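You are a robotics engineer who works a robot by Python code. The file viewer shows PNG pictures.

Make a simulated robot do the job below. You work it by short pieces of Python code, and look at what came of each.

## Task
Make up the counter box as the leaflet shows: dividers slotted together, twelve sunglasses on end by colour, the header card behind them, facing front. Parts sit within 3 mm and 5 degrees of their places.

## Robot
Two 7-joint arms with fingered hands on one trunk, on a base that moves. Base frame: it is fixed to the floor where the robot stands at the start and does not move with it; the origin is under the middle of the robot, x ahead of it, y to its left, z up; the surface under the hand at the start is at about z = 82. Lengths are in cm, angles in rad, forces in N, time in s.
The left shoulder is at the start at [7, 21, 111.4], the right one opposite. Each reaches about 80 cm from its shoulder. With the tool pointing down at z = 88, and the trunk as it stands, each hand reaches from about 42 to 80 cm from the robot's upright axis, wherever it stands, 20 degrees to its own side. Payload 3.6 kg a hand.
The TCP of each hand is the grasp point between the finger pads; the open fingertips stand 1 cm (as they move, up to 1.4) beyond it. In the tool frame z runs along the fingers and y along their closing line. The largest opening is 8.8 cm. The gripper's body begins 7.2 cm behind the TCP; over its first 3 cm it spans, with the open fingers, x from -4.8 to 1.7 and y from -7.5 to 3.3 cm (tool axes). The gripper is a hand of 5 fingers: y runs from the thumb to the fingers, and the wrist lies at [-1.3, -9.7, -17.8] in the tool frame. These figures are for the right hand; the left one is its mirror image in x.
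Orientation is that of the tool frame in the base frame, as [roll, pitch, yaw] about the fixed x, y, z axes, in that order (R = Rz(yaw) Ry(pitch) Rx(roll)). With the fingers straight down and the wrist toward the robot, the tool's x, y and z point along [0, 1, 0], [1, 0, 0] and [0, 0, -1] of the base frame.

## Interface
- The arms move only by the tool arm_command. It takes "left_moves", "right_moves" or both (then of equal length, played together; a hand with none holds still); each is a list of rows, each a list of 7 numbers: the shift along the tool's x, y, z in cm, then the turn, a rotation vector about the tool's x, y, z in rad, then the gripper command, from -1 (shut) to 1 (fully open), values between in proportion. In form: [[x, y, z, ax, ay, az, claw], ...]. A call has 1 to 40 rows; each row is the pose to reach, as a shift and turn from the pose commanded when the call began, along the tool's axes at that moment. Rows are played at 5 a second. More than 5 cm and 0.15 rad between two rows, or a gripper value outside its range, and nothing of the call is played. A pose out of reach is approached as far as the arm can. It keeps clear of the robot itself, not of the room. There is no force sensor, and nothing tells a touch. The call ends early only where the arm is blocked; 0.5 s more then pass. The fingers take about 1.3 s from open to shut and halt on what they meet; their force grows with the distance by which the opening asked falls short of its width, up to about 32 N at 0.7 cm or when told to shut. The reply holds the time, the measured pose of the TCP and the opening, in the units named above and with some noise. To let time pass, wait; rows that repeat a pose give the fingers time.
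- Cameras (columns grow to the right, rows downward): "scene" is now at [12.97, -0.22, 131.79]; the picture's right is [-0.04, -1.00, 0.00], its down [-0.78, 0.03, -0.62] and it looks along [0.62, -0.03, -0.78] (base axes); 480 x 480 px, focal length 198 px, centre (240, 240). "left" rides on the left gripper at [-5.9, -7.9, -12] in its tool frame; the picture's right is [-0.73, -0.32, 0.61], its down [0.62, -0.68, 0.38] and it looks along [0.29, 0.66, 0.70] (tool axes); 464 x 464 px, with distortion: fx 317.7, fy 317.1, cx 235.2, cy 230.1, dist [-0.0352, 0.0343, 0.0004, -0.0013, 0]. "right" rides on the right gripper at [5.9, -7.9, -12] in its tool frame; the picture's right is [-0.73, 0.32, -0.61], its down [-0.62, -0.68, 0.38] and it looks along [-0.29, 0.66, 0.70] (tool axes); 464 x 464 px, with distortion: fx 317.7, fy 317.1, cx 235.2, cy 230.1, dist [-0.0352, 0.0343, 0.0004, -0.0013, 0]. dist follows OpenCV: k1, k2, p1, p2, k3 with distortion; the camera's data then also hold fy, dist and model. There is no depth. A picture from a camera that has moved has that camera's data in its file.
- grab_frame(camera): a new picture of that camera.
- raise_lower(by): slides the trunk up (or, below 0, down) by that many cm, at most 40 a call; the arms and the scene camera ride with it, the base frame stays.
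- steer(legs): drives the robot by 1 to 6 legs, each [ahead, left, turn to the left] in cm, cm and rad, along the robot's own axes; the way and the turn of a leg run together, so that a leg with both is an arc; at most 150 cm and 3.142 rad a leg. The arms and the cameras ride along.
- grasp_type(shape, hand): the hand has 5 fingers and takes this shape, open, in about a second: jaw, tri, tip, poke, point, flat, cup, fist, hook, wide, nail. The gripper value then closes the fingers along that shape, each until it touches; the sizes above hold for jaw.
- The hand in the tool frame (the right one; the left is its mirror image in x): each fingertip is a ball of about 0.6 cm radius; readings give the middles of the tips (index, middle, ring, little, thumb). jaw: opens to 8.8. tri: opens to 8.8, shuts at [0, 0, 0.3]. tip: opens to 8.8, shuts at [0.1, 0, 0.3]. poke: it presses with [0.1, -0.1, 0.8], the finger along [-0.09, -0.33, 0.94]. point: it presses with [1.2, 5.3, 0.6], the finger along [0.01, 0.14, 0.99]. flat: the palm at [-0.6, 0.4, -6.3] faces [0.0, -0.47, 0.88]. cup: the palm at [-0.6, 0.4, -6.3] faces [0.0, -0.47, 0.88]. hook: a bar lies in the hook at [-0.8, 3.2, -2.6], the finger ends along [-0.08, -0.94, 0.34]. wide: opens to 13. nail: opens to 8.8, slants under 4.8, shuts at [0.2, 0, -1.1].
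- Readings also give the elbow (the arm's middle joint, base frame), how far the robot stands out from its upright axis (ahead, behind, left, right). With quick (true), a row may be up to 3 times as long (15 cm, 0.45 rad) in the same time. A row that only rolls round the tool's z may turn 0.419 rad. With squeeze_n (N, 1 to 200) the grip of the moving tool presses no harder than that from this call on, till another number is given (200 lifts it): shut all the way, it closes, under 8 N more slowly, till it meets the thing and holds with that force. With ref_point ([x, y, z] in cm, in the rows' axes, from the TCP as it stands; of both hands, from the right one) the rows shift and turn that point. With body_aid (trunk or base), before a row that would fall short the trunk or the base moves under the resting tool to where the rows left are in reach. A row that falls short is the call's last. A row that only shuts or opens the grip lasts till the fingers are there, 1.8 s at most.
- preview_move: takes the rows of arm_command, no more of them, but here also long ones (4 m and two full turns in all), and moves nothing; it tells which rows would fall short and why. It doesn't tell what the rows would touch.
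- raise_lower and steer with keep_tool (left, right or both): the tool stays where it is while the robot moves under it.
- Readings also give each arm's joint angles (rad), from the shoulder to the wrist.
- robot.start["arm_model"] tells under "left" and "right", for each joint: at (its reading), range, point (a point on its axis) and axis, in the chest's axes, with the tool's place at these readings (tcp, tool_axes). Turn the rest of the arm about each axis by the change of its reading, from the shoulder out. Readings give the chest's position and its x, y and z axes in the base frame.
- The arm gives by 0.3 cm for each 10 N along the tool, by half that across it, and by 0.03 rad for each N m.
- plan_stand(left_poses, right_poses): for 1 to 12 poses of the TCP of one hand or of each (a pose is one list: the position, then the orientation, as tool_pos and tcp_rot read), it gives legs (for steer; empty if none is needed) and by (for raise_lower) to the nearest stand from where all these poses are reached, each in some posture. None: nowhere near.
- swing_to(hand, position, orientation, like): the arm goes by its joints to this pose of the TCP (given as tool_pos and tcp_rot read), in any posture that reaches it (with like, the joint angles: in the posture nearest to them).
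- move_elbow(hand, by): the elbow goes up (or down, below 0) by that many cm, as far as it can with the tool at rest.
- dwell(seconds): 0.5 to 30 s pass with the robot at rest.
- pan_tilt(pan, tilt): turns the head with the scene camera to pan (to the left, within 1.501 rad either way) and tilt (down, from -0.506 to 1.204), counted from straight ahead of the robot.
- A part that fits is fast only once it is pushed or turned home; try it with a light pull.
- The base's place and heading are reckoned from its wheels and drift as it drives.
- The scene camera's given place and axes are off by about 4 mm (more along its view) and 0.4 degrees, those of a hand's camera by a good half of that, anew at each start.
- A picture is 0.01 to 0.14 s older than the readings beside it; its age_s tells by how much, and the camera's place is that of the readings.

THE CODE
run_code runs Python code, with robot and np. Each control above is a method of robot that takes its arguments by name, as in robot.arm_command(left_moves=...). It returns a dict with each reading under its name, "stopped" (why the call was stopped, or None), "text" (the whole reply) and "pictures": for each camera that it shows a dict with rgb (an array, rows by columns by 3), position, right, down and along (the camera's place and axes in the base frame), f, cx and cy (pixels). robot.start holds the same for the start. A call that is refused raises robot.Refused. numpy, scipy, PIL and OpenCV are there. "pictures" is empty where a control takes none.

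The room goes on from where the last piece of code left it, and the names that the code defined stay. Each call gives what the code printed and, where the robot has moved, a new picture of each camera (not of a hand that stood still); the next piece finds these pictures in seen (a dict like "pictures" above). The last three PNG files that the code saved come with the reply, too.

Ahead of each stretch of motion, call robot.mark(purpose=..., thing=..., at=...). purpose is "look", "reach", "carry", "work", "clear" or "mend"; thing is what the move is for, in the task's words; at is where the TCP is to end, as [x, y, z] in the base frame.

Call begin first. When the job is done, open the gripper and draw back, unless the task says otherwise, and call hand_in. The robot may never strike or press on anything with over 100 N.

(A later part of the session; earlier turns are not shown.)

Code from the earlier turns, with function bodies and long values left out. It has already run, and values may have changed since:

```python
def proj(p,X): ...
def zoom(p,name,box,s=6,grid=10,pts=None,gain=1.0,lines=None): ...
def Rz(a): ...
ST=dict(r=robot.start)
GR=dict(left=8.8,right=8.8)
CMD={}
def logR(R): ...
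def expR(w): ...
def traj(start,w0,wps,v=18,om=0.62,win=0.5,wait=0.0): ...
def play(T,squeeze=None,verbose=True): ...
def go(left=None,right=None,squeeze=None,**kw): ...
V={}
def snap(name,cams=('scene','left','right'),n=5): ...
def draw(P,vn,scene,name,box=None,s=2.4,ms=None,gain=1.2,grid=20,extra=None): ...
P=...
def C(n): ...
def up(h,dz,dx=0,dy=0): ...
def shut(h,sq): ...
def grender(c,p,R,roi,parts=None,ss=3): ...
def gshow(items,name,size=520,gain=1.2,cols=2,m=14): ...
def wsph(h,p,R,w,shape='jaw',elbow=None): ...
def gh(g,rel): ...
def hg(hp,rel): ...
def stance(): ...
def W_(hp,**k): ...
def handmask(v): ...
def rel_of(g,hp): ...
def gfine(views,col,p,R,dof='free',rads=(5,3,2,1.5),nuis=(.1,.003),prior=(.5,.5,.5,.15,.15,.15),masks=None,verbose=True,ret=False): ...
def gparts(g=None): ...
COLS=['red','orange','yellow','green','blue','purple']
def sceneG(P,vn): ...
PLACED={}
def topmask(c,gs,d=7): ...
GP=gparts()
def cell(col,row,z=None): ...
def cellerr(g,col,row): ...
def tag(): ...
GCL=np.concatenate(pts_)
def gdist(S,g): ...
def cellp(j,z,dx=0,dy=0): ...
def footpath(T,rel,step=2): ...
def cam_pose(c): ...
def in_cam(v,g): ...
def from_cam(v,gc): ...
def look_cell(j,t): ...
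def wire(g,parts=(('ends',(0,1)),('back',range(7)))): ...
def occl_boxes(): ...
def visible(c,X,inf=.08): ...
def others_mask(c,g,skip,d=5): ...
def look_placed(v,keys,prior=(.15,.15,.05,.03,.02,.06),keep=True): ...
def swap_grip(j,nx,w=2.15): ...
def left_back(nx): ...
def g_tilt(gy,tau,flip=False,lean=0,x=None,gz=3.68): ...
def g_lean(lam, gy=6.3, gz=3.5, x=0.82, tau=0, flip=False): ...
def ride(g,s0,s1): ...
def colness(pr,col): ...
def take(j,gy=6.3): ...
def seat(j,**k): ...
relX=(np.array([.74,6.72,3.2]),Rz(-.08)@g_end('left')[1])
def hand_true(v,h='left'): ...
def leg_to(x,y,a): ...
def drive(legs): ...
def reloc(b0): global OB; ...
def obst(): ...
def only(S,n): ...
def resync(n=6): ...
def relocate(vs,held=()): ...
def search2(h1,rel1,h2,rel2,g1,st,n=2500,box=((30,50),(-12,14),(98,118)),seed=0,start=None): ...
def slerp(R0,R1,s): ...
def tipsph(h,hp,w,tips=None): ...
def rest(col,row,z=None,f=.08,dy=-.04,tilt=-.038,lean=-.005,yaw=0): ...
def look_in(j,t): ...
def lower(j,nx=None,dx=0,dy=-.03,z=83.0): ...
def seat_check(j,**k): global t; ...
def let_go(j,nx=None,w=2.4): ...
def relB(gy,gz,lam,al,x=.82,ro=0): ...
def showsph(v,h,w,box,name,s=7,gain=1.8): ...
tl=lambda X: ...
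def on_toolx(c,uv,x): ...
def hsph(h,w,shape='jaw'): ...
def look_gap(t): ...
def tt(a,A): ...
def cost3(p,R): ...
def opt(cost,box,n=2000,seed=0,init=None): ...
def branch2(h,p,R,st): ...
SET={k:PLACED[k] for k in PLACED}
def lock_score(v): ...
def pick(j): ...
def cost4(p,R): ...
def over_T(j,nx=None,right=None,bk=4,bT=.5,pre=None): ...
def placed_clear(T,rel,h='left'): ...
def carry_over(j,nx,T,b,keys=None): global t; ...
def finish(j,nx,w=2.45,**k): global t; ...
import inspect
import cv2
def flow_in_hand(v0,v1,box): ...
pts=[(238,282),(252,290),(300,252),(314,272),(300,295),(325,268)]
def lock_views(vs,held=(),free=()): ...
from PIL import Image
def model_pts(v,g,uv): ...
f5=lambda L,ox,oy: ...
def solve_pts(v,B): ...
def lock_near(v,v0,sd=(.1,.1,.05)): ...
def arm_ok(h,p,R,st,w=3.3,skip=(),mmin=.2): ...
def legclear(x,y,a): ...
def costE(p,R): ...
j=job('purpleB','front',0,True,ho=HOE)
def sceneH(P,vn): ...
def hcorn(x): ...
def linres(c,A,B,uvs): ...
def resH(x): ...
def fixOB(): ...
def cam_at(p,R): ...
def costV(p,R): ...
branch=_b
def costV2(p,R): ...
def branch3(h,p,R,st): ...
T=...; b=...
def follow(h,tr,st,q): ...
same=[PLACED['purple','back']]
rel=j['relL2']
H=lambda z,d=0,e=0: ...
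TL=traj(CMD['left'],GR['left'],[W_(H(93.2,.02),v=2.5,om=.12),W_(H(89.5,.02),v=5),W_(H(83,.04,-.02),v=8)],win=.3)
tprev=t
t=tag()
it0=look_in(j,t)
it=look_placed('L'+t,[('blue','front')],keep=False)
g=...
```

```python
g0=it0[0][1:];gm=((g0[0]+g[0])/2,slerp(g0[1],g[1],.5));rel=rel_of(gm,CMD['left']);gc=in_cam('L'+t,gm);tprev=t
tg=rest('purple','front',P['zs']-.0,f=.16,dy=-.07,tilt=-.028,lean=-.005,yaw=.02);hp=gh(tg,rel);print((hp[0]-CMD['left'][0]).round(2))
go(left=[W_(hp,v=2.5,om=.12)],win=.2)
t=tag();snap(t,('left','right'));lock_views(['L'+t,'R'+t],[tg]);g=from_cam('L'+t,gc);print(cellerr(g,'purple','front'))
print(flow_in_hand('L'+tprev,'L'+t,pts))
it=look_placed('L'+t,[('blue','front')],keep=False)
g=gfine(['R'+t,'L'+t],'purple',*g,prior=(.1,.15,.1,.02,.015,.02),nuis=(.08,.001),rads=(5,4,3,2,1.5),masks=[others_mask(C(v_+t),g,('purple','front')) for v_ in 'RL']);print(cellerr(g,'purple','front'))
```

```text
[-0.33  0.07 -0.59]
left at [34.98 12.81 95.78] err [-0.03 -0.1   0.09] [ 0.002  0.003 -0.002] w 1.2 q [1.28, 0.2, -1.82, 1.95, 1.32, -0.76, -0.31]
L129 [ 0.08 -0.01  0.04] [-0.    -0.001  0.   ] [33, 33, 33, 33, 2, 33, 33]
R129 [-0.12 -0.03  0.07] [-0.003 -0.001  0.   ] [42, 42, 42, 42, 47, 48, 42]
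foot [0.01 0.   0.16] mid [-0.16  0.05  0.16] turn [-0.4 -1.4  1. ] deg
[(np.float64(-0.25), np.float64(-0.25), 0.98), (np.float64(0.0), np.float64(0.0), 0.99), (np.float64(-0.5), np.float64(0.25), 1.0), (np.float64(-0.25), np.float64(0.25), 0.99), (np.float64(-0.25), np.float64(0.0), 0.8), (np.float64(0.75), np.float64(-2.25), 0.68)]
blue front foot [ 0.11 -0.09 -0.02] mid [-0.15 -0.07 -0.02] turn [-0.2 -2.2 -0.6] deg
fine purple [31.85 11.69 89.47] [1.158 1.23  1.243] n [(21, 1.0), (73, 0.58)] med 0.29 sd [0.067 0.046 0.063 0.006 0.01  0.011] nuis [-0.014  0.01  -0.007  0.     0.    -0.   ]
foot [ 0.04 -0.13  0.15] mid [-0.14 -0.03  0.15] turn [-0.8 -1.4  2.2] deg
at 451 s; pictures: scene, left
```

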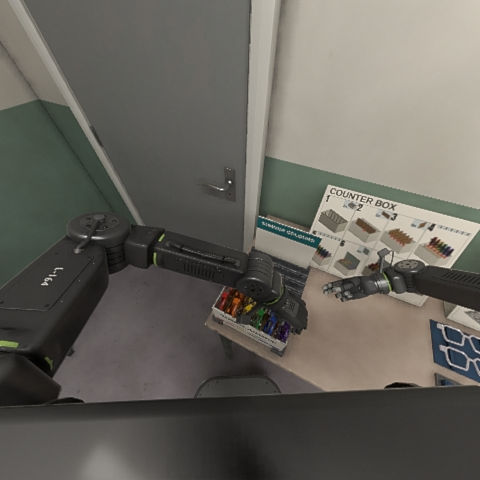

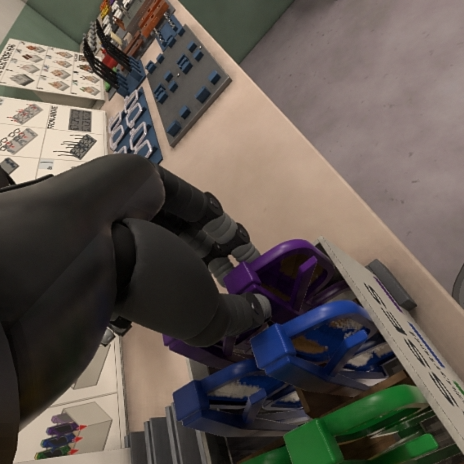

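```python
go(left=[dict(p=up('left',-.15,.06,-.04),R=CMD['left'][1],v=1.5)],win=.2)
tprev=t;t=tag();snap(t,('left',));f1=flow_in_hand('L'+tprev,'L'+t,pts[:5]);print(f1)
assert max(abs(x) for f_ in f1[:4] for x in f_[:2])<2.6
r=let_go(j,None,w=2.3)
tprev=t;t=tag();snap(t,('left','right'));lock_views(['L'+t,'R'+t])
print('purple',flow_in_hand('L'+tprev,'L'+t,pts));print('blue',flow_in_hand('L'+tprev,'L'+t,[(283,330),(290,355),(365,335),(340,308)]));print('box',flow_in_hand('L'+tprev,'L'+t,[(320,240),(380,268)]))
it=look_placed('L'+t,[('purple','front'),('blue','front')],keep=False)+look_placed('R'+t,[('purple','front')],keep=False)
gshow(it,'a.png',m=8,gain=1.7)
```

```text
left at [35.06 12.69 95.61] err [-0.01 -0.18  0.07] [-0.     0.003 -0.002] w 1.27 q [1.28, 0.19, -1.82, 1.95, 1.32, -0.75, -0.32]
[(np.float64(-0.75), np.float64(-0.5), 0.99), (np.float64(-0.5), np.float64(-0.25), 0.98), (np.float64(-0.75), np.float64(-0.25), 1.0), (np.float64(-0.25), np.float64(-0.75), 0.99), (np.float64(-0.25), np.float64(-0.25), 0.89)]
left at [35.08 12.76 95.6 ] err [ 0.01 -0.11  0.06] [ 0.002  0.003 -0.002] w 2.2 q [1.27, 0.19, -1.82, 1.94, 1.32, -0.75, -0.32]
L131 [ 0.16 -0.03  0.09] [ 0.    -0.002  0.   ] [41, 41, 41, 41, 3, 41, 41]
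R131 [-0.12 -0.04  0.07] [-0.002 -0.001  0.   ] [32, 32, 32, 32, 38, 37, 32]
purple [(np.float64(0.0), np.float64(-5.0), 0.94), (np.float64(0.5), np.float64(-5.0), 0.14), (np.float64(-1.25), np.float64(-5.0), 0.98), (np.float64(0.0), np.float64(-5.0), 0.96), (np.float64(0.0), np.float64(-2.75), 0.87), (np.float64(-1.0), np.float64(-2.0), 0.91)]
blue [(np.float64(0.25), np.float64(5.0), 0.86), (np.float64(1.5), np.float64(5.0), 0.82), (np.float64(2.0), np.float64(1.25), 0.77), (np.float64(1.25), np.float64(2.5), 0.97)]
box [(np.float64(-0.75), np.float64(-2.25), 0.81), (np.float64(-0.5), np.float64(-1.25), 0.99)]
purple front foot [ 0.1  -0.25  0.01] mid [-0.15 -0.24  0.01] turn [-0.1 -2.1  3. ] deg
blue front foot [ 0.11  0.02 -0.03] mid [-0.16  0.13 -0.03] turn [-1.  -2.2  1. ] deg
purple front foot [ 0.13 -0.05 -0.02] mid [-0.24 -0.08 -0.03] turn [ 0.1 -3.1  3.9] deg
at 453 s; pictures: scene, left, a.png
```

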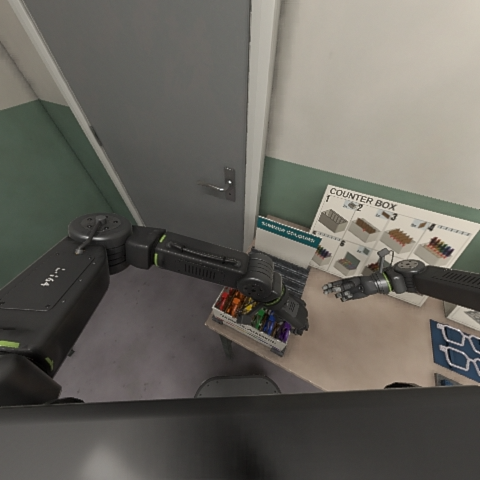

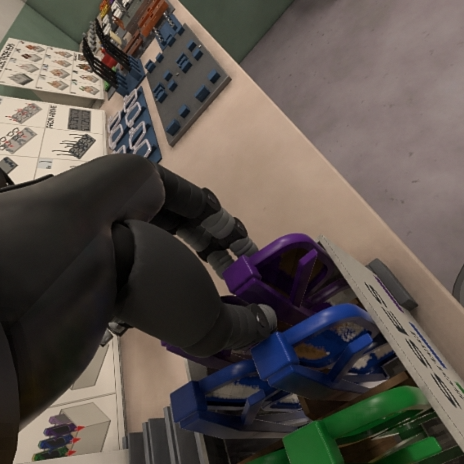

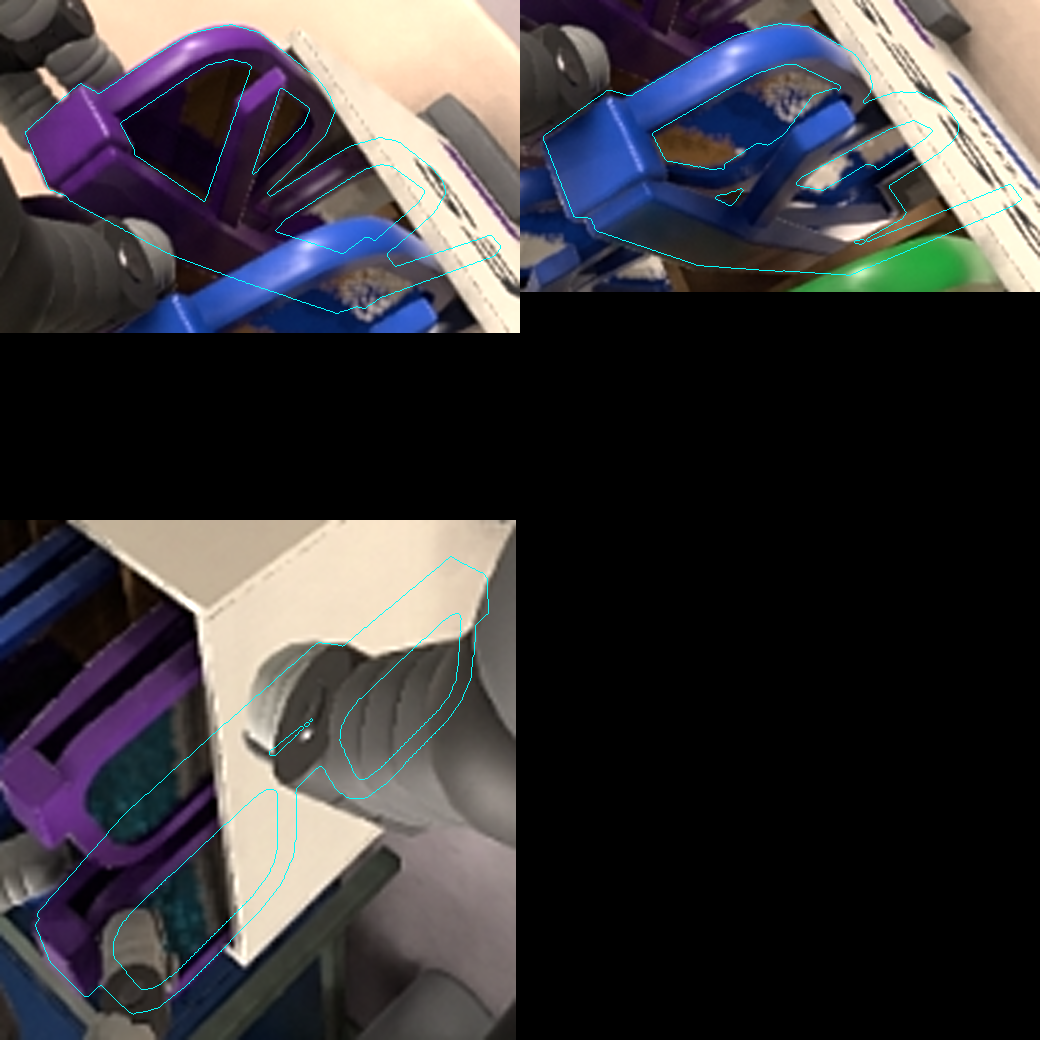

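```python
R0=CMD['left'][1]
lw=[dict(p=up('left',.25,0,-.2),R=R0,v=1.5),dict(p=up('left',1.3,0,-.25),R=R0,v=4),dict(p=up('left',3.5,0,-.25),R=R0,v=10),dict(p=up('left',9,1,.5),R=R0,v=14)]
play({'left':traj(CMD['left'],GR['left'],lw,win=.35)})
t=tag();snap(t,('left','right'));lock_views(['L'+t,'R'+t])
ks=[('purple','front'),('blue','front'),('green','front'),('purple','back'),('blue','back')]
it=look_placed('L'+t,ks,keep=False);it2=look_placed('R'+t,ks,keep=False)
gshow(it[:2]+it2[:2],'a.png',m=8,gain=1.7)
```

```text
left at [ 36.12  13.38 104.43] err [ 0.05  0.01 -0.11] [ 0.002  0.003 -0.002] w 2.22 q [1.44, 0.22, -1.67, 2.03, 1.52, -0.86, -0.3]
L132 [ 0.01 -0.03  0.03] [0.001 0.001 0.001] [54, 54, 54, 54, 54, 54, 54]
R132 [-0.13 -0.04  0.06] [-0.002 -0.001 -0.001] [63, 63, 63, 63, 63, 99, 63]
purple front foot [ 0.11 -0.14 -0.01] mid [-0.17 -0.15 -0.02] turn [ 0.  -2.4  4. ] deg
blue front foot [ 0.14 -0.12 -0.03] mid [-0.16  0.07 -0.04] turn [-1.7 -2.5  1.1] deg
green front foot [ 0.15  0.02 -0.02] mid [-0.13  0.01 -0.03] turn [ 0.1 -2.3 -0.5] deg
purple back foot [ 0.24 -0.1  -0.03] mid [-0.25 -0.15 -0.05] turn [ 0.5 -4.  -1.5] deg
blue back foot [ 0.11 -0.25 -0.03] mid [-0.31 -0.18 -0.04] turn [-0.6 -3.5 -0.9] deg
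purple front foot [ 0.12 -0.04  0.  ] mid [-0.28 -0.06 -0.01] turn [ 0.  -3.4  4. ] deg
blue front foot [ 0.16 -0.12 -0.02] mid [-0.16  0.1  -0.03] turn [-1.8 -2.6  0.3] deg
green front foot [ 0.16 -0.06 -0.03] mid [-0.18  0.02 -0.04] turn [-0.7 -2.8 -0.2] deg
purple back foot [ 0.25 -0.15 -0.02] mid [-0.23 -0.13 -0.04] turn [-0.1 -4.  -2.7] deg
blue back foot [ 0.15 -0.02 -0.01] mid [-0.29 -0.04 -0.02] turn [ 0.2 -3.7 -0.9] deg
at 456 s; pictures: scene, left, a.png
```

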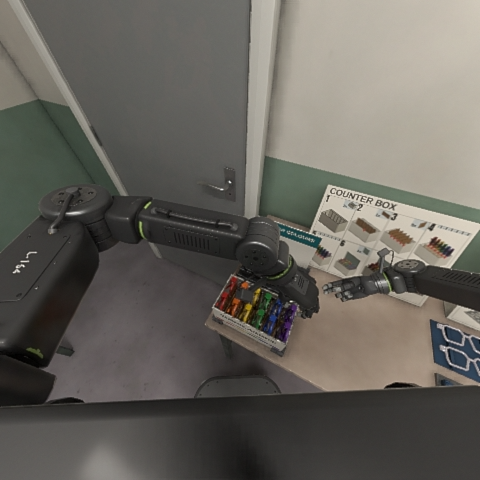

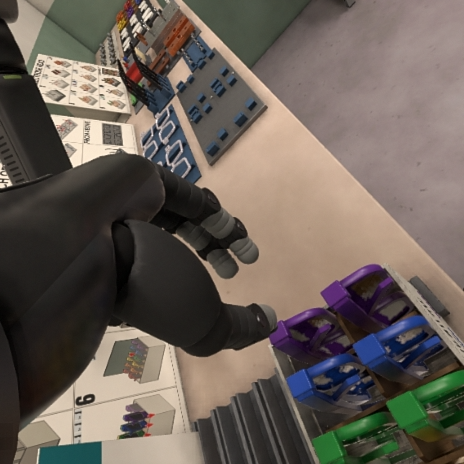

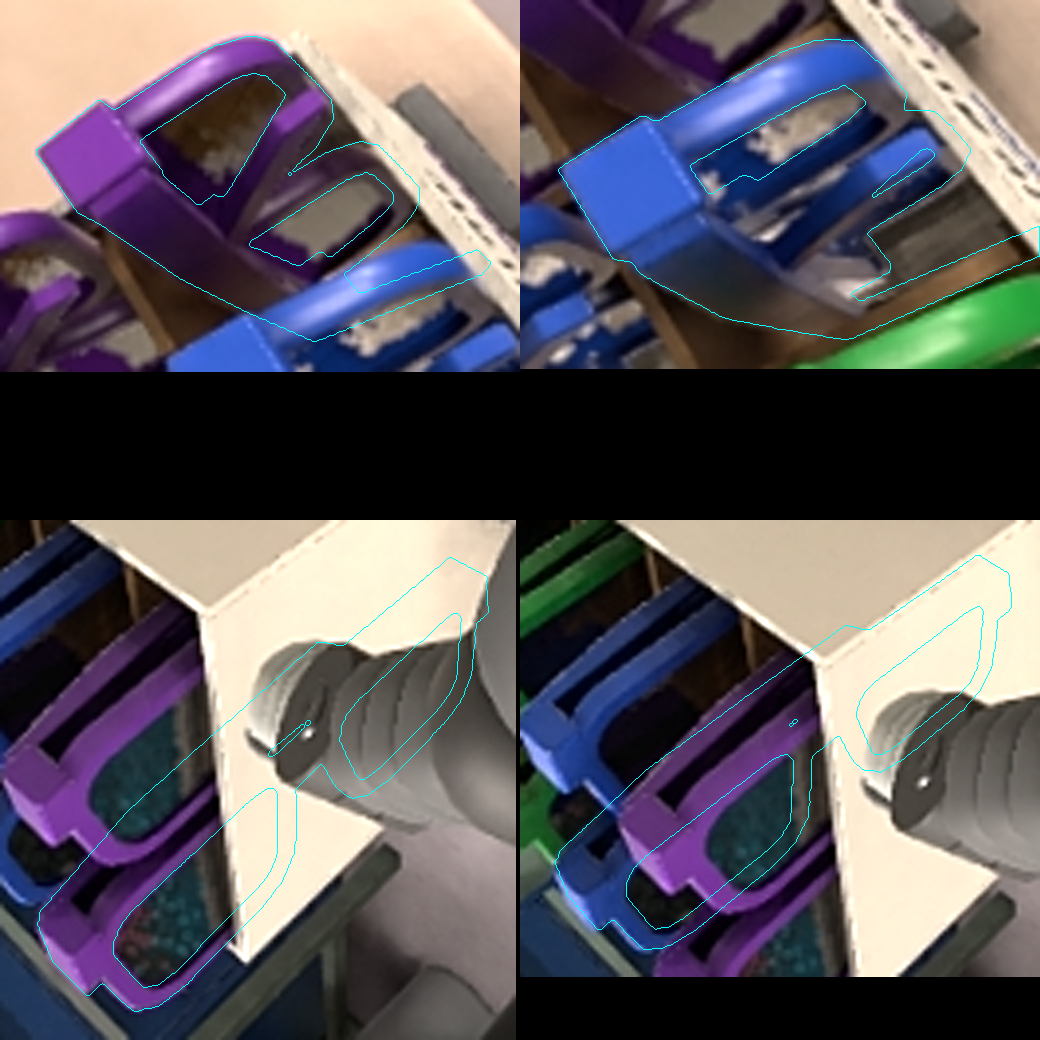

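```python
def two(key,t,views=None,prior=(.15,.15,.03,.02,.02,.06),g0=None):
    g0=g0 or SET[key];vs=views or ['L'+t,'R'+t]
    g=gfine(vs,key[0],*g0,prior=prior,nuis=(.04,.001),rads=(7,5,3,2,1.5,1.5),masks=[others_mask(C(v),g0,key) for v in vs],verbose=False)
    c=cell(*key);print(key,cellerr(g,*key),'total',round(float(np.degrees(np.linalg.norm(logR(g[1]@c[1].T)))),1));return g
gs={k:two(k,t) for k in ks}
gq=two(('purple','front'),t,['L132','R132','L131','R131'])
print(relX)
for w in(2.35,2.1,1.9):
    hp=gh(gq,relX);S=wsph('left',*hp,w,'tri');print(w,[(k,gdist(S,g_)) for k,g_ in gs.items() if gdist(S,g_)[0]<1.2])
```

```text
('purple', 'front') foot [ 0.11 -0.08 -0.01] mid [-0.18 -0.12 -0.01] turn [ 0.3 -2.4  4.1] deg total 4.7
('blue', 'front') foot [ 0.14 -0.12 -0.03] mid [-0.16  0.08 -0.04] turn [-1.6 -2.5  1.2] deg total 3.2
('green', 'front') foot [ 0.13  0.02 -0.02] mid [-0.14  0.01 -0.03] turn [ 0.1 -2.2 -0.4] deg total 2.3
('purple', 'back') foot [ 0.22 -0.12 -0.02] mid [-0.26 -0.16 -0.04] turn [ 0.3 -4.  -1.3] deg total 4.2
('blue', 'back') foot [ 0.17 -0.12 -0.02] mid [-0.28 -0.12 -0.04] turn [-0.  -3.7 -0.3] deg total 3.7
('purple', 'front') foot [ 0.12 -0.2  -0.  ] mid [-0.17 -0.18 -0.01] turn [-0.2 -2.4  4.1] deg total 4.8
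(array([0.74, 6.72, 3.2 ]), array([[ 0.        , -0.99680171, -0.07991469],
       [ 0.        ,  0.07991469, -0.99680171],
       [ 1.        ,  0.        ,  0.        ]]))
2.35 [(('purple', 'front'), (0.3, 20)), (('blue', 'front'), (0.26, 21))]
2.1 [(('purple', 'front'), (0.18, 20)), (('blue', 'front'), (0.36, 21))]
1.9 [(('purple', 'front'), (0.08, 20)), (('blue', 'front'), (0.45, 21))]
at 456 s; pictures: none, as the robot has not moved
```

```python
gq=gs['purple','front'];PLACED['purple','front']=gq;PLACED['blue','front']=SET['blue','front']=gs['blue','front']
pin=gq[0]+gq[1]@relX[0];Rt=Rz(np.radians(-3.9))@gq[1];gt=(pin-Rt@relX[0],Rt);print(cellerr(gt,'purple','front'))
hp=gh(gt,relX);S=wsph('left',*hp,2.3,'tri');print([(k,gdist(S,g_)) for k,g_ in gs.items() if gdist(S,g_)[0]<1.2],branch('left',*hp,stance())[0])
robot.mark(purpose='mend',thing='purple sunglasses',at=hp[0].round(1).tolist())
go(left=[dict(p=hp[0]+[0,0,3.5],R=hp[1],v=12),dict(p=hp[0]+[0,0,1.5],R=hp[1],v=6)],win=.3)
t=tag();snap(t,('left','right'));lock_views(['L'+t,'R'+t])
g1=two(('purple','front'),t,g0=gq);gb=two(('blue','front'),t)
ht=hand_true('L'+t);print('true-cmd',(ht[0]-CMD['left'][0]).round(2),logR(ht[1]@CMD['left'][1].T).round(3))
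print(((ht[0]+[0,0,-1.5]-g1[0])@g1[1]).round(2),ST['r']['left_fingertips'])
```

```text
foot [ 0.14 -0.05 -0.01] mid [-0.15 -0.07 -0.01] turn [ 0.2 -2.4  0.2] deg
[(('purple', 'front'), (0.28, 20)), (('blue', 'front'), (0.3, 21))] 0.5710975706129262
left at [34.65 12.24 97.52] err [-0.05 -0.23 -0.08] [ 0.004 -0.003 -0.001] w 2.23 q [1.28, 0.22, -1.77, 1.98, 1.39, -0.75, -0.36]
L133 [ 0.01 -0.09  0.09] [ 0.002 -0.    -0.001] [31, 31, 26, 13, 23, 30, 30]
R133 [-0.12 -0.04  0.06] [-0.002 -0.001  0.   ] [49, 43, 43, 43, 49, 49, 43]
('purple', 'front') foot [ 0.12 -0.2   0.01] mid [-0.15 -0.18  0.  ] turn [-0.2 -2.3  4.2] deg total 4.8
('blue', 'front') foot [ 0.09 -0.04 -0.02] mid [-0.17  0.12 -0.03] turn [-1.4 -2.1  1.1] deg total 2.7
true-cmd [-0.06 -0.35  0.03] [ 0.003 -0.002 -0.002]
[0.4  6.73 3.07] [[-0.66, 1.65, 0.23], [0.64, 1.82, 0.33], [2.06, -0.6, -4.75], [3.1, -0.68, -5.21], [0.03, -1.79, 0.25]]
at 457 s; pictures: scene, left
```

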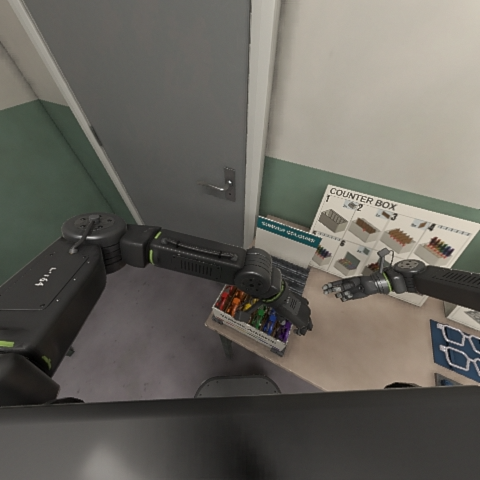

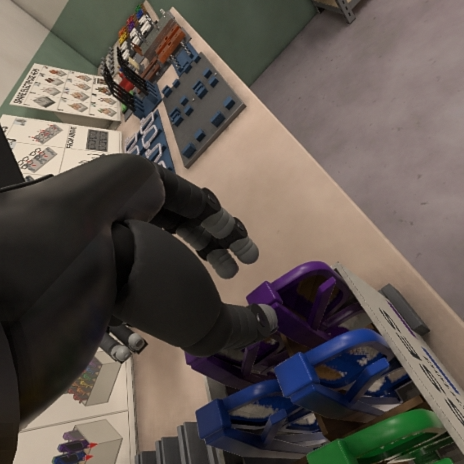

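```python
p1=CMD['left'][0]+[.09,.24,0]
go(left=[dict(p=p1+[0,0,-.1],R=hp[1],v=2),dict(p=p1+[0,0,-1.5],R=hp[1],v=3)],win=.2)
t=tag();snap(t,('left','right'));lock_views(['L'+t,'R'+t])
g2=two(('purple','front'),t,g0=g1);gb=two(('blue','front'),t)
ht=hand_true('L'+t);print('true-cmd',(ht[0]-CMD['left'][0]).round(2),logR(ht[1]@CMD['left'][1].T).round(3))
print(((ht[0]-g2[0])@g2[1]).round(2))
gshow([('L'+t,*g2),('R'+t,*g2)],'a.png',m=12,gain=1.7)
```

```text
left at [34.81 12.68 95.95] err [ 0.02 -0.03 -0.15] [ 0.004 -0.003 -0.001] w 2.23 q [1.25, 0.22, -1.79, 1.95, 1.38, -0.73, -0.4]
L134 [ 0.02 -0.    0.01] [0. 0. 0.] [32, 32, 32, 32, 32, 32, 32]
R134 [-0.12 -0.03  0.07] [-0.002 -0.001 -0.   ] [52, 52, 52, 43, 52, 52, 43]
('purple', 'front') foot [ 0.09 -0.16  0.03] mid [-0.17 -0.19  0.02] turn [ 0.2 -2.2  4.4] deg total 4.9
('blue', 'front') foot [ 0.15 -0.2  -0.02] mid [-0.15 -0.01 -0.03] turn [-1.7 -2.5  1.2] deg total 3.2
true-cmd [ 0.03 -0.04 -0.14] [ 0.004 -0.003 -0.002]
[0.99 6.54 3.3 ]
at 459 s; pictures: scene, left, a.png
```

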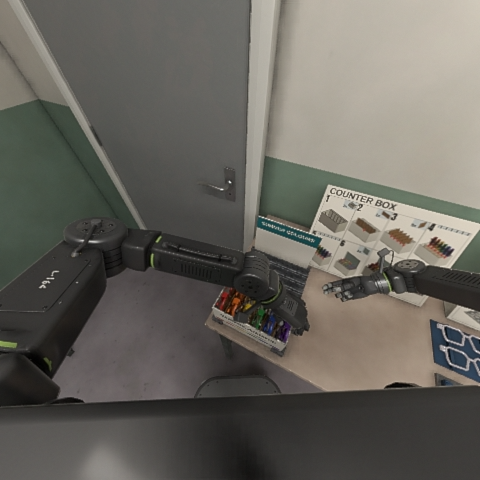

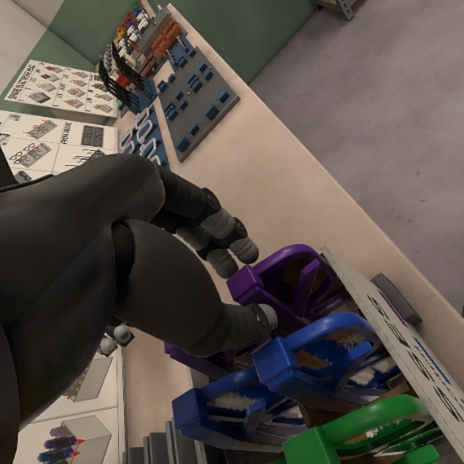

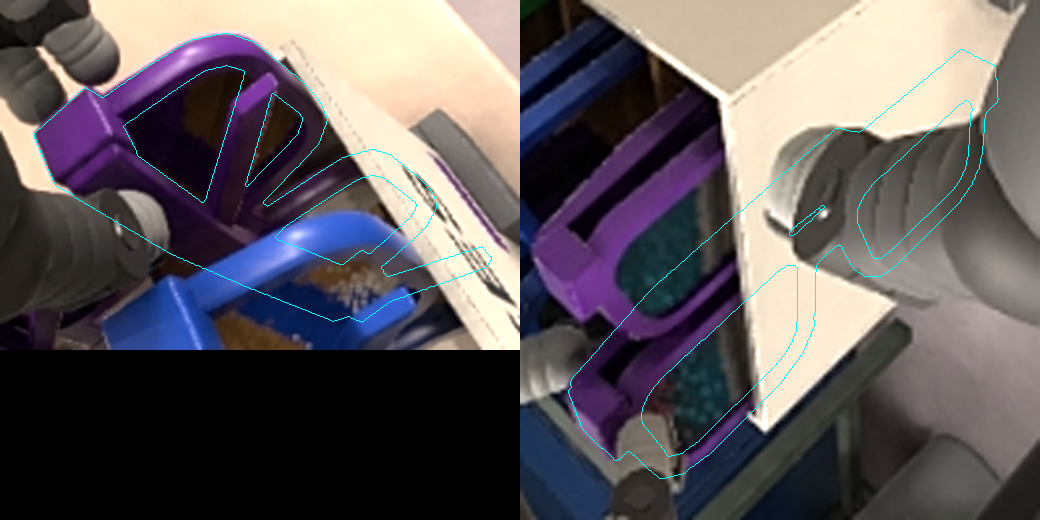

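```python
shut('left',5)
t=tag();snap(t,('left','right'));lock_views(['L'+t,'R'+t])
g3=two(('purple','front'),t,g0=gt,prior=(.2,.2,.05,.03,.02,.06));gb=two(('blue','front'),t)
gshow([('L'+t,*g3),('R'+t,*g3)],'a.png',m=12,gain=1.7)
```

```text
left at [34.8  12.69 95.92] err [ 0.01 -0.02 -0.18] [ 0.004 -0.003 -0.001] w 1.38 q [1.25, 0.22, -1.79, 1.95, 1.38, -0.73, -0.4]
L135 [-0.01  0.01 -0.01] [-0. -0. -0.] [24, 24, 24, 24, 24, 24, 24]
R135 [-0.13 -0.04  0.07] [-0.002 -0.001  0.   ] [33, 33, 33, 33, 41, 40, 33]
('purple', 'front') foot [ 0.23 -0.13  0.04] mid [-0.09 -0.11  0.03] turn [-0.2 -2.6  0.2] deg total 2.6
('blue', 'front') foot [ 0.11 -0.18 -0.02] mid [-0.16  0.   -0.02] turn [-1.5 -2.2  0.9] deg total 2.8
at 460 s; pictures: scene, left, a.png
```

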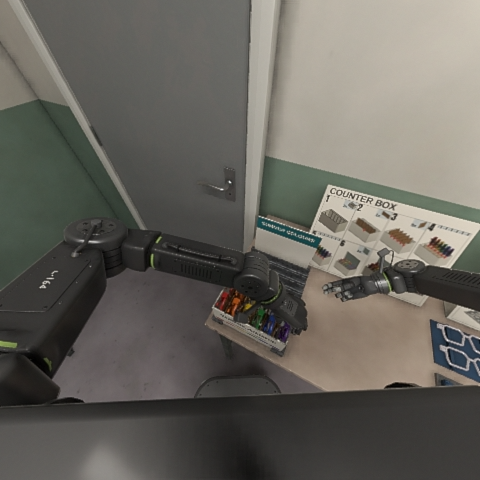

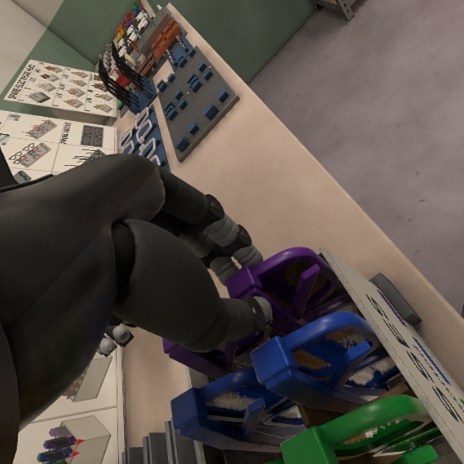

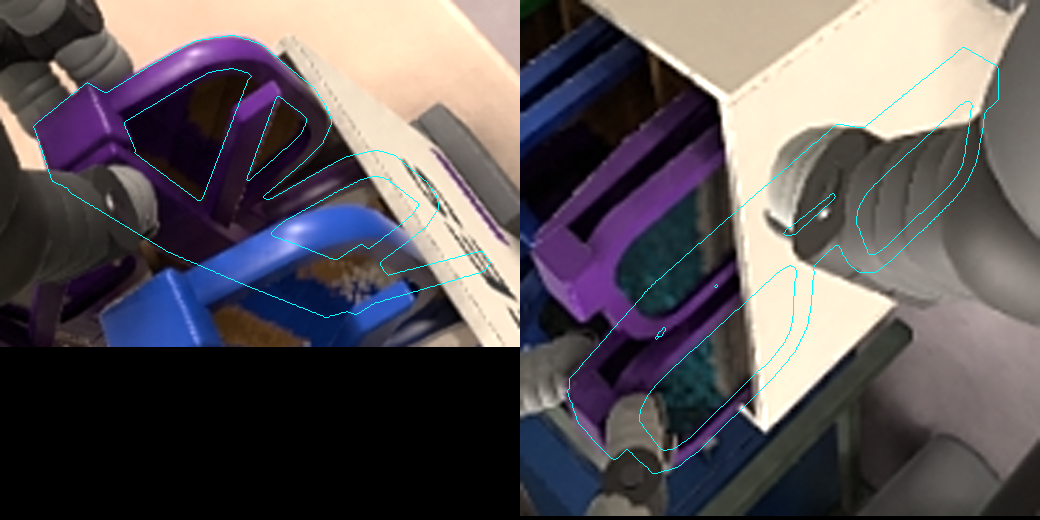

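```python
robot.mark(purpose='clear',thing='purple sunglasses',at=up('left',3.5).round(1).tolist())
play({'left':[(*CMD['left'],2.3)]},squeeze=5)
t=tag();snap(t,('left','right'));lock_views(['L'+t,'R'+t])
g4=two(('purple','front'),t,g0=gt);gb=two(('blue','front'),t)
gshow([('L'+t,*g4),('R'+t,*g4)],'a.png',m=12,gain=1.7)
```

```text
left at [34.8  12.68 95.94] err [ 0.01 -0.03 -0.16] [ 0.004 -0.003 -0.001] w 2.21 q [1.25, 0.22, -1.79, 1.95, 1.38, -0.73, -0.4]
L136 [-0.01 -0.   -0.01] [ 0.  0. -0.] [25, 25, 25, 27, 25, 25, 25]
R136 [-0.13 -0.04  0.07] [-0.002 -0.001  0.   ] [42, 43, 43, 35, 42, 43, 35]
('purple', 'front') foot [ 0.15 -0.14 -0.  ] mid [-0.19 -0.14 -0.01] turn [ 0.  -2.8 -0.7] deg total 2.9
('blue', 'front') foot [ 0.13 -0.19 -0.02] mid [-0.15 -0.02 -0.03] turn [-1.4 -2.3  0.2] deg total 2.7
at 461 s; pictures: scene, left, a.png
```

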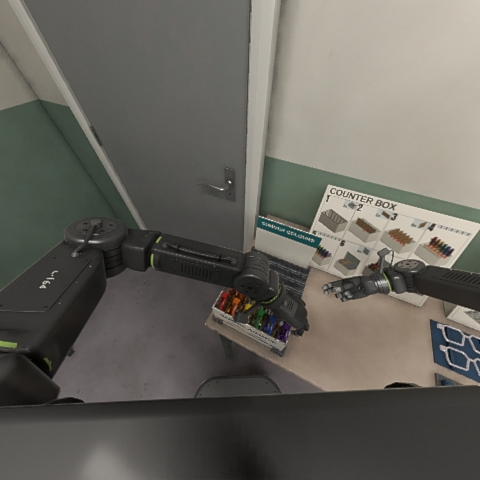

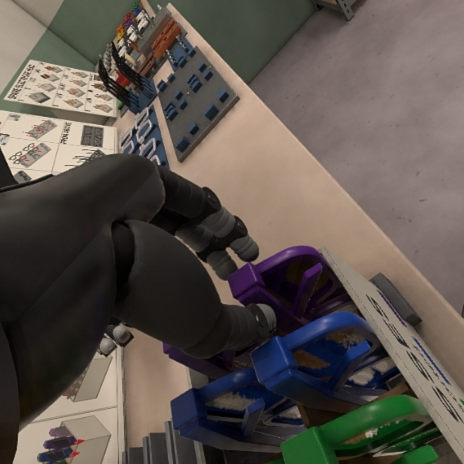

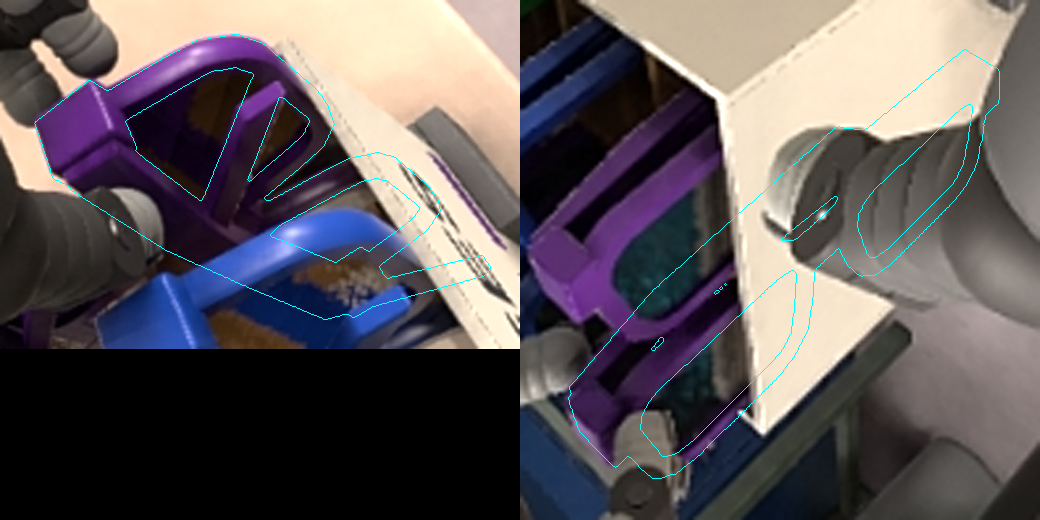

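```python
PLACED['purple','front']=SET['purple','front']=g4
bD=(37.00,21.71,0.0)
def Cn(v,old):
    c=dict(C(v))
    if old:
        Q=Rz(P['bw']-old[2]);tr=np.array([P['bx'],P['by'],0])-Q@[old[0],old[1],0];c['position']=tr+Q@c['position']
        for k in('right','down','along'): c[k]=Q@c[k]
    return c
print(P['bx']-.139,P['by']-.341,P['bw'])
bD=(P['bx']-.139,P['by']-.341,P['bw']-.005)
VW=[('L123',None),('R127',None),('R132',None),('L132',None),('L133',None),('L122',bD),('L118',bD),('R117',bD),('L109',bD),('L104',bD),('R108',bD)]
def multi(key,vw=VW,prior=(.2,.2,.03,.03,.03,.06)):
    g0=SET[key];cs=[];ms=[];names=[]
    for v,o in vw:
        if v not in V: continue
        c=Cn(v,o);q=proj(c,np.array([g0[0]+g0[1]@[.7,6.9,3.3],g0[0]+g0[1]@[.3,4,0]]))
        if (q<5).any() or (q>458).any(): continue
        if handmask(c)[int(q[0,1]),int(q[0,0])]: continue
        cs.append(c);ms.append(others_mask(c,g0,key));names.append(v)
    g=gfine(cs,key[0],*g0,prior=prior,nuis=(.05,.001),rads=(5,3,2,1.5,1.5),masks=ms,verbose=False)
    c=cell(*key);print(key,cellerr(g,*key),'total',round(float(np.degrees(np.linalg.norm(logR(g[1]@c[1].T)))),1),len(names));return g
if 'R108_0' not in P: lock_views(['R108']) if False else None
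VW=VW[:-1]
GB={}
for c_ in COLS: GB[c_,'back']=multi((c_,'back'))
for c_ in COLS[:3]: GB[c_,'front']=multi((c_,'front'),VW[:-2])
```

```text
37.00241718285752 21.70591212831464 0.005326529947916169
('red', 'back') foot [-0.1  -0.23  0.01] mid [-0.28 -0.13  0.01] turn [-0.8 -1.4  1.1] deg total 2.0 5
('orange', 'back') foot [ 0.24  0.03 -0.01] mid [-0.2   0.05 -0.03] turn [-0.1 -3.7 -1.1] deg total 3.8 6
('yellow', 'back') foot [ 0.27 -0.2  -0.  ] mid [-0.17 -0.22 -0.02] turn [ 0.1 -3.6  1.8] deg total 4.0 8
('green', 'back') foot [ 0.56 -0.08  0.  ] mid [-0.11 -0.05 -0.03] turn [-0.1 -5.6 -1.6] deg total 5.8 10
('blue', 'back') foot [ 0.27 -0.12  0.  ] mid [-0.24 -0.11 -0.02] turn [-0.1 -4.2 -0.2] deg total 4.2 10
('purple', 'back') foot [ 0.22 -0.12 -0.03] mid [-0.26 -0.14 -0.04] turn [ 0.2 -3.9 -1.4] deg total 4.2 9
('red', 'front') foot [ 0.09 -0.16 -0.02] mid [-0.16 -0.09 -0.02] turn [-0.6 -2.1  1.6] deg total 2.7 3
('orange', 'front') foot [ 0.27  0.08 -0.02] mid [-0.14  0.03 -0.03] turn [ 0.3 -3.4  0.7] deg total 3.5 4
('yellow', 'front') foot [ 0.51 -0.25 -0.02] mid [-0.04 -0.09 -0.05] turn [-1.2 -4.6 -1.5] deg total 5.0 5
at 461 s; pictures: none, as the robot has not moved
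```

```python
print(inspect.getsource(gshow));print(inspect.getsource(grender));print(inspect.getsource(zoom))
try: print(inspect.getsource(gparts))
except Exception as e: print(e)
print(GP)
```

```text
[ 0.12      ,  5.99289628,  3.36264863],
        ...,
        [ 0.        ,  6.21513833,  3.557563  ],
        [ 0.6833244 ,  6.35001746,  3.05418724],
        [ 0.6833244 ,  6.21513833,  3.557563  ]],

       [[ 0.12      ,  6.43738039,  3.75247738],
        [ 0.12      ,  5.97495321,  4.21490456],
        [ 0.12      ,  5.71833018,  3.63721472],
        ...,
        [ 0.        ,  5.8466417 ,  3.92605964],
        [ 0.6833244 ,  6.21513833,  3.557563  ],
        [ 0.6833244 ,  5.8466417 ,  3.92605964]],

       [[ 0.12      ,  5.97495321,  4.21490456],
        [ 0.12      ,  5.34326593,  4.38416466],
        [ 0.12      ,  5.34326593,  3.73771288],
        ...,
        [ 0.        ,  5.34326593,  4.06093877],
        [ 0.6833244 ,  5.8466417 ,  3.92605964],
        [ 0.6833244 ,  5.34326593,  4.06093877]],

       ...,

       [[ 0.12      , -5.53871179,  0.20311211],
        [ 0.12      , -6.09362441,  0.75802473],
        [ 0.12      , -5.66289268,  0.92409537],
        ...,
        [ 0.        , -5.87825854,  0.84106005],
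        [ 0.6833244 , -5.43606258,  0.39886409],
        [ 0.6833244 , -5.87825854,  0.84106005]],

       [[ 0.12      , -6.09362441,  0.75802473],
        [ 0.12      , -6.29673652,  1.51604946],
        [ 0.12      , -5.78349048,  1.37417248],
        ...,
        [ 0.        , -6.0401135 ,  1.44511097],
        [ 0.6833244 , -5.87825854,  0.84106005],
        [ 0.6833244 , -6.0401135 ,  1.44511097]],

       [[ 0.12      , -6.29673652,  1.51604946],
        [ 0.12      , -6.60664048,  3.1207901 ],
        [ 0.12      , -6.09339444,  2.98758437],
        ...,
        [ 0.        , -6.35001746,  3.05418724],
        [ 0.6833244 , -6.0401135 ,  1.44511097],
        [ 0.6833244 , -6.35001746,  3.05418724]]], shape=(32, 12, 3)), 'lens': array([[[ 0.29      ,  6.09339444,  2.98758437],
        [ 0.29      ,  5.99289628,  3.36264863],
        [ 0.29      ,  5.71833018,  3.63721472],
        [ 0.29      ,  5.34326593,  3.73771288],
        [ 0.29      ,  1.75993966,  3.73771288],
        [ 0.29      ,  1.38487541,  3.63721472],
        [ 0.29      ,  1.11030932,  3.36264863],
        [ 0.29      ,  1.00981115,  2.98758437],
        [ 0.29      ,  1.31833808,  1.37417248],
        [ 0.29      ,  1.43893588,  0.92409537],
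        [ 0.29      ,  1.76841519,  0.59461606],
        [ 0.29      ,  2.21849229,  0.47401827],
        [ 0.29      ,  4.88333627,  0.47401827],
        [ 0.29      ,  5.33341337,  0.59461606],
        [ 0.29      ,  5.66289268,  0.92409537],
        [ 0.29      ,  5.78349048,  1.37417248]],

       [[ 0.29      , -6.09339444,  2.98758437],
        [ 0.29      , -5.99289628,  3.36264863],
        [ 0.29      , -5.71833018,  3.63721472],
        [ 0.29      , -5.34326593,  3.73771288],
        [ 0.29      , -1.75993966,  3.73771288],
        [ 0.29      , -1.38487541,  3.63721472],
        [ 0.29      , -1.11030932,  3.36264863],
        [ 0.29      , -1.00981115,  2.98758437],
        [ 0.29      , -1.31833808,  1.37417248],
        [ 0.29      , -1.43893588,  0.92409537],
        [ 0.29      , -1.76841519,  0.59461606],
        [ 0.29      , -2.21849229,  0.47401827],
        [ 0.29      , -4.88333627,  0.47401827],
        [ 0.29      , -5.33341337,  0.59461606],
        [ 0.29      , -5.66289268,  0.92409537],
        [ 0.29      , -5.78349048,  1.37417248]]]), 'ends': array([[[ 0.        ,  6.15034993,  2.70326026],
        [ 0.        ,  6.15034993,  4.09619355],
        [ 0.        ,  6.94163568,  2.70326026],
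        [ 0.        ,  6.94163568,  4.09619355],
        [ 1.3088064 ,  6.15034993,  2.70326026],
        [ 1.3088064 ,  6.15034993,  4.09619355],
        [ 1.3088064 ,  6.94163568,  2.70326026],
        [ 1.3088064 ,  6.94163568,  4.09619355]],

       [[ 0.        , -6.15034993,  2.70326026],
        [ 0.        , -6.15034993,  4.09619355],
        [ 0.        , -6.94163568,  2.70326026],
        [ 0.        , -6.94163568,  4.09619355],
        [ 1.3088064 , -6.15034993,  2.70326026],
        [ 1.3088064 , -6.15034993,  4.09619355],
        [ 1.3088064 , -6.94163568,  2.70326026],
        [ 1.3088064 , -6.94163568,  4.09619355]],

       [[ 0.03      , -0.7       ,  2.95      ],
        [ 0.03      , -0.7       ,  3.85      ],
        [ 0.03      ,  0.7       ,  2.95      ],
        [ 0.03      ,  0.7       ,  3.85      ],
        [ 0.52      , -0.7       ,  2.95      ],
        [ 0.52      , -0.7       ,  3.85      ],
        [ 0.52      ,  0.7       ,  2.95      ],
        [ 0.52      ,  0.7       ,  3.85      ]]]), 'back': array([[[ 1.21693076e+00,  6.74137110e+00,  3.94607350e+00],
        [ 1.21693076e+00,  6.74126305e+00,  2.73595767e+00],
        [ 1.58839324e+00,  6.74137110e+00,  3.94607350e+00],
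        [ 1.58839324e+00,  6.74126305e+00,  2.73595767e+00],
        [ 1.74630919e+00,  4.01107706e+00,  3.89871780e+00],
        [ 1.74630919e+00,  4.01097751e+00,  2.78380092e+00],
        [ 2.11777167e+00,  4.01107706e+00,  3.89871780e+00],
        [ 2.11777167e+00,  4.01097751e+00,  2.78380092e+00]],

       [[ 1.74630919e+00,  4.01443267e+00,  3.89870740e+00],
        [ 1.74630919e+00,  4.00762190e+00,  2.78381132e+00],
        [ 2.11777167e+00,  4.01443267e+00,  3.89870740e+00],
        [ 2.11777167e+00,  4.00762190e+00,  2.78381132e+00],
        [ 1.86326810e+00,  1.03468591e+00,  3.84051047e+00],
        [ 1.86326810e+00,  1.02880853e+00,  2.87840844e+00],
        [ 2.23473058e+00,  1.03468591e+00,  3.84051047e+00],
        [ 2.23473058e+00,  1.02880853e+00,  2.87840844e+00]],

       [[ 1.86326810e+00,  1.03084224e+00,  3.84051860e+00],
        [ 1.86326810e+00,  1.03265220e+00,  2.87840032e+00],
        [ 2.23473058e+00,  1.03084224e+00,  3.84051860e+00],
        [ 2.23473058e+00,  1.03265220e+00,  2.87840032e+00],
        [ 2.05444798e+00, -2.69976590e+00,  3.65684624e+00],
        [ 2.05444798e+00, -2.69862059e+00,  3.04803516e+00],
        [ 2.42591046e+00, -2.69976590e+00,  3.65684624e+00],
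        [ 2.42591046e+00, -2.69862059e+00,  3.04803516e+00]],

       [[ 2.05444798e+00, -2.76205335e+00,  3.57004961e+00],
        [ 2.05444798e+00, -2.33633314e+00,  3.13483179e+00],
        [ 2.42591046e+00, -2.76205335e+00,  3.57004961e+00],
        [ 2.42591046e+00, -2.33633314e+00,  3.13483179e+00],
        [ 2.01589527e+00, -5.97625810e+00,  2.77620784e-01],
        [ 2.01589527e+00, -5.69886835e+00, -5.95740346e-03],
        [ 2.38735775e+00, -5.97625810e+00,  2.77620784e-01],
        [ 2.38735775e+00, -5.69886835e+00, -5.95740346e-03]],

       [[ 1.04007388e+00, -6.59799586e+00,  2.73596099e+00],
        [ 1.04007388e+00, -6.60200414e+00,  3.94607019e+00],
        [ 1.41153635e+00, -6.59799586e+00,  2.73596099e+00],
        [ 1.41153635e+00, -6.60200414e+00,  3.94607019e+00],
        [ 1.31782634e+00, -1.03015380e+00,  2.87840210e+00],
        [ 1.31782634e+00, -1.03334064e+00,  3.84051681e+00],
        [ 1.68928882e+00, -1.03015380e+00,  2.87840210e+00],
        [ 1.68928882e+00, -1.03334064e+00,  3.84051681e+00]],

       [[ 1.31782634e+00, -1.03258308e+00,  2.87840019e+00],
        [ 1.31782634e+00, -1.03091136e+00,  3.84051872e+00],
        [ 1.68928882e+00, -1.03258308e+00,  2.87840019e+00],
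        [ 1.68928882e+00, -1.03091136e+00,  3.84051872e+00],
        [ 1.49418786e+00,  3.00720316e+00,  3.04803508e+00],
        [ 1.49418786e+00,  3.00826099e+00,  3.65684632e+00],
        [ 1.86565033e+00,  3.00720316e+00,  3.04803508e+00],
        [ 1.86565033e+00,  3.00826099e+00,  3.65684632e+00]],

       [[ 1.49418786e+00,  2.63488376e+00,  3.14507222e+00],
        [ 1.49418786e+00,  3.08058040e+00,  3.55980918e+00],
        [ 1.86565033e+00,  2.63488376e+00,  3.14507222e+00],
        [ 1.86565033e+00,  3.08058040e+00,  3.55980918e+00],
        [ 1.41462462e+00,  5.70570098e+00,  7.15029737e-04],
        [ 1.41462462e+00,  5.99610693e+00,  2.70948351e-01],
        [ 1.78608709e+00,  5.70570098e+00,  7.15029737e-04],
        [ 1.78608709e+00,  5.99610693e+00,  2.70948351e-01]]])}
at 461 s; pictures: none, as the robot has not moved
```

```python
def edges_box(B):
    E=[]
    for i in range(8):
        for k in(1,2,4):
            if i<i^k: E.append((B[i],B[i^k]))
    return E
WE=[e for B in list(GP['back'][:4])+list(GP['ends'][:2]) for e in edges_box(B)]
def over(c,gs_,s=9,m=6,cols=((0,255,255),(255,0,255)),gam=.5,E=None):
    q=np.concatenate([proj(c,GCL[::20]@g[1].T+g[0]) for g in gs_]);lo=np.clip(q.min(0)-m,0,463).astype(int);hi=np.clip(q.max(0)+m,0,463).astype(int)
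    a=np.clip((c['rgb'][lo[1]:hi[1],lo[0]:hi[0]]/255.)**gam*290,0,255).astype(np.uint8);a=cv2.resize(a,None,fx=s,fy=s,interpolation=cv2.INTER_CUBIC);outs=[a]
    for g,col in zip(gs_,cols):
        b=a.copy()
        for A,B in (E or WE):
            u=(proj(c,np.array([A,B])@g[1].T+g[0])-lo+.5)*s;cv2.line(b,tuple(u[0].astype(int).tolist()),tuple(u[1].astype(int).tolist()),col,1)
        outs.append(b)
    return np.hstack(outs)
def stack(ims):
    w=max(i.shape[1] for i in ims);return np.vstack([np.pad(i,((0,4),(0,w-i.shape[1]),(0,0))) for i in ims])
key=('green','back');gA=GB[key]
def hyp(key,g,f):
    # same top, another foot
    top=g[0]+g[1]@[.7,6.94,3.3];ft=g[0]+g[1]@[1.2,-6.94,2.2];c=cell(*key);f0=(Rz(P['bw']).T@(ft-c[0]-c[1]@[1.2,-6.94,2.2]))[0]
    R=expR(Rz(P['bw'])@[0,-(f-f0)/13.9,0])@g[1];return top-R@[.7,6.94,3.3],R
gB=hyp(key,gA,.12);print(cellerr(gB,*key))
Image.fromarray(stack([over(Cn(v,o),[gA,gB],s=5) for v,o in(('L118',bD),('L122',bD),('L132',None))])).save('a.png')
```

```text
foot [ 0.12 -0.08  0.  ] mid [-0.33 -0.05 -0.01] turn [-0.2 -3.8 -1.6] deg
at 461 s; pictures: a.png
```

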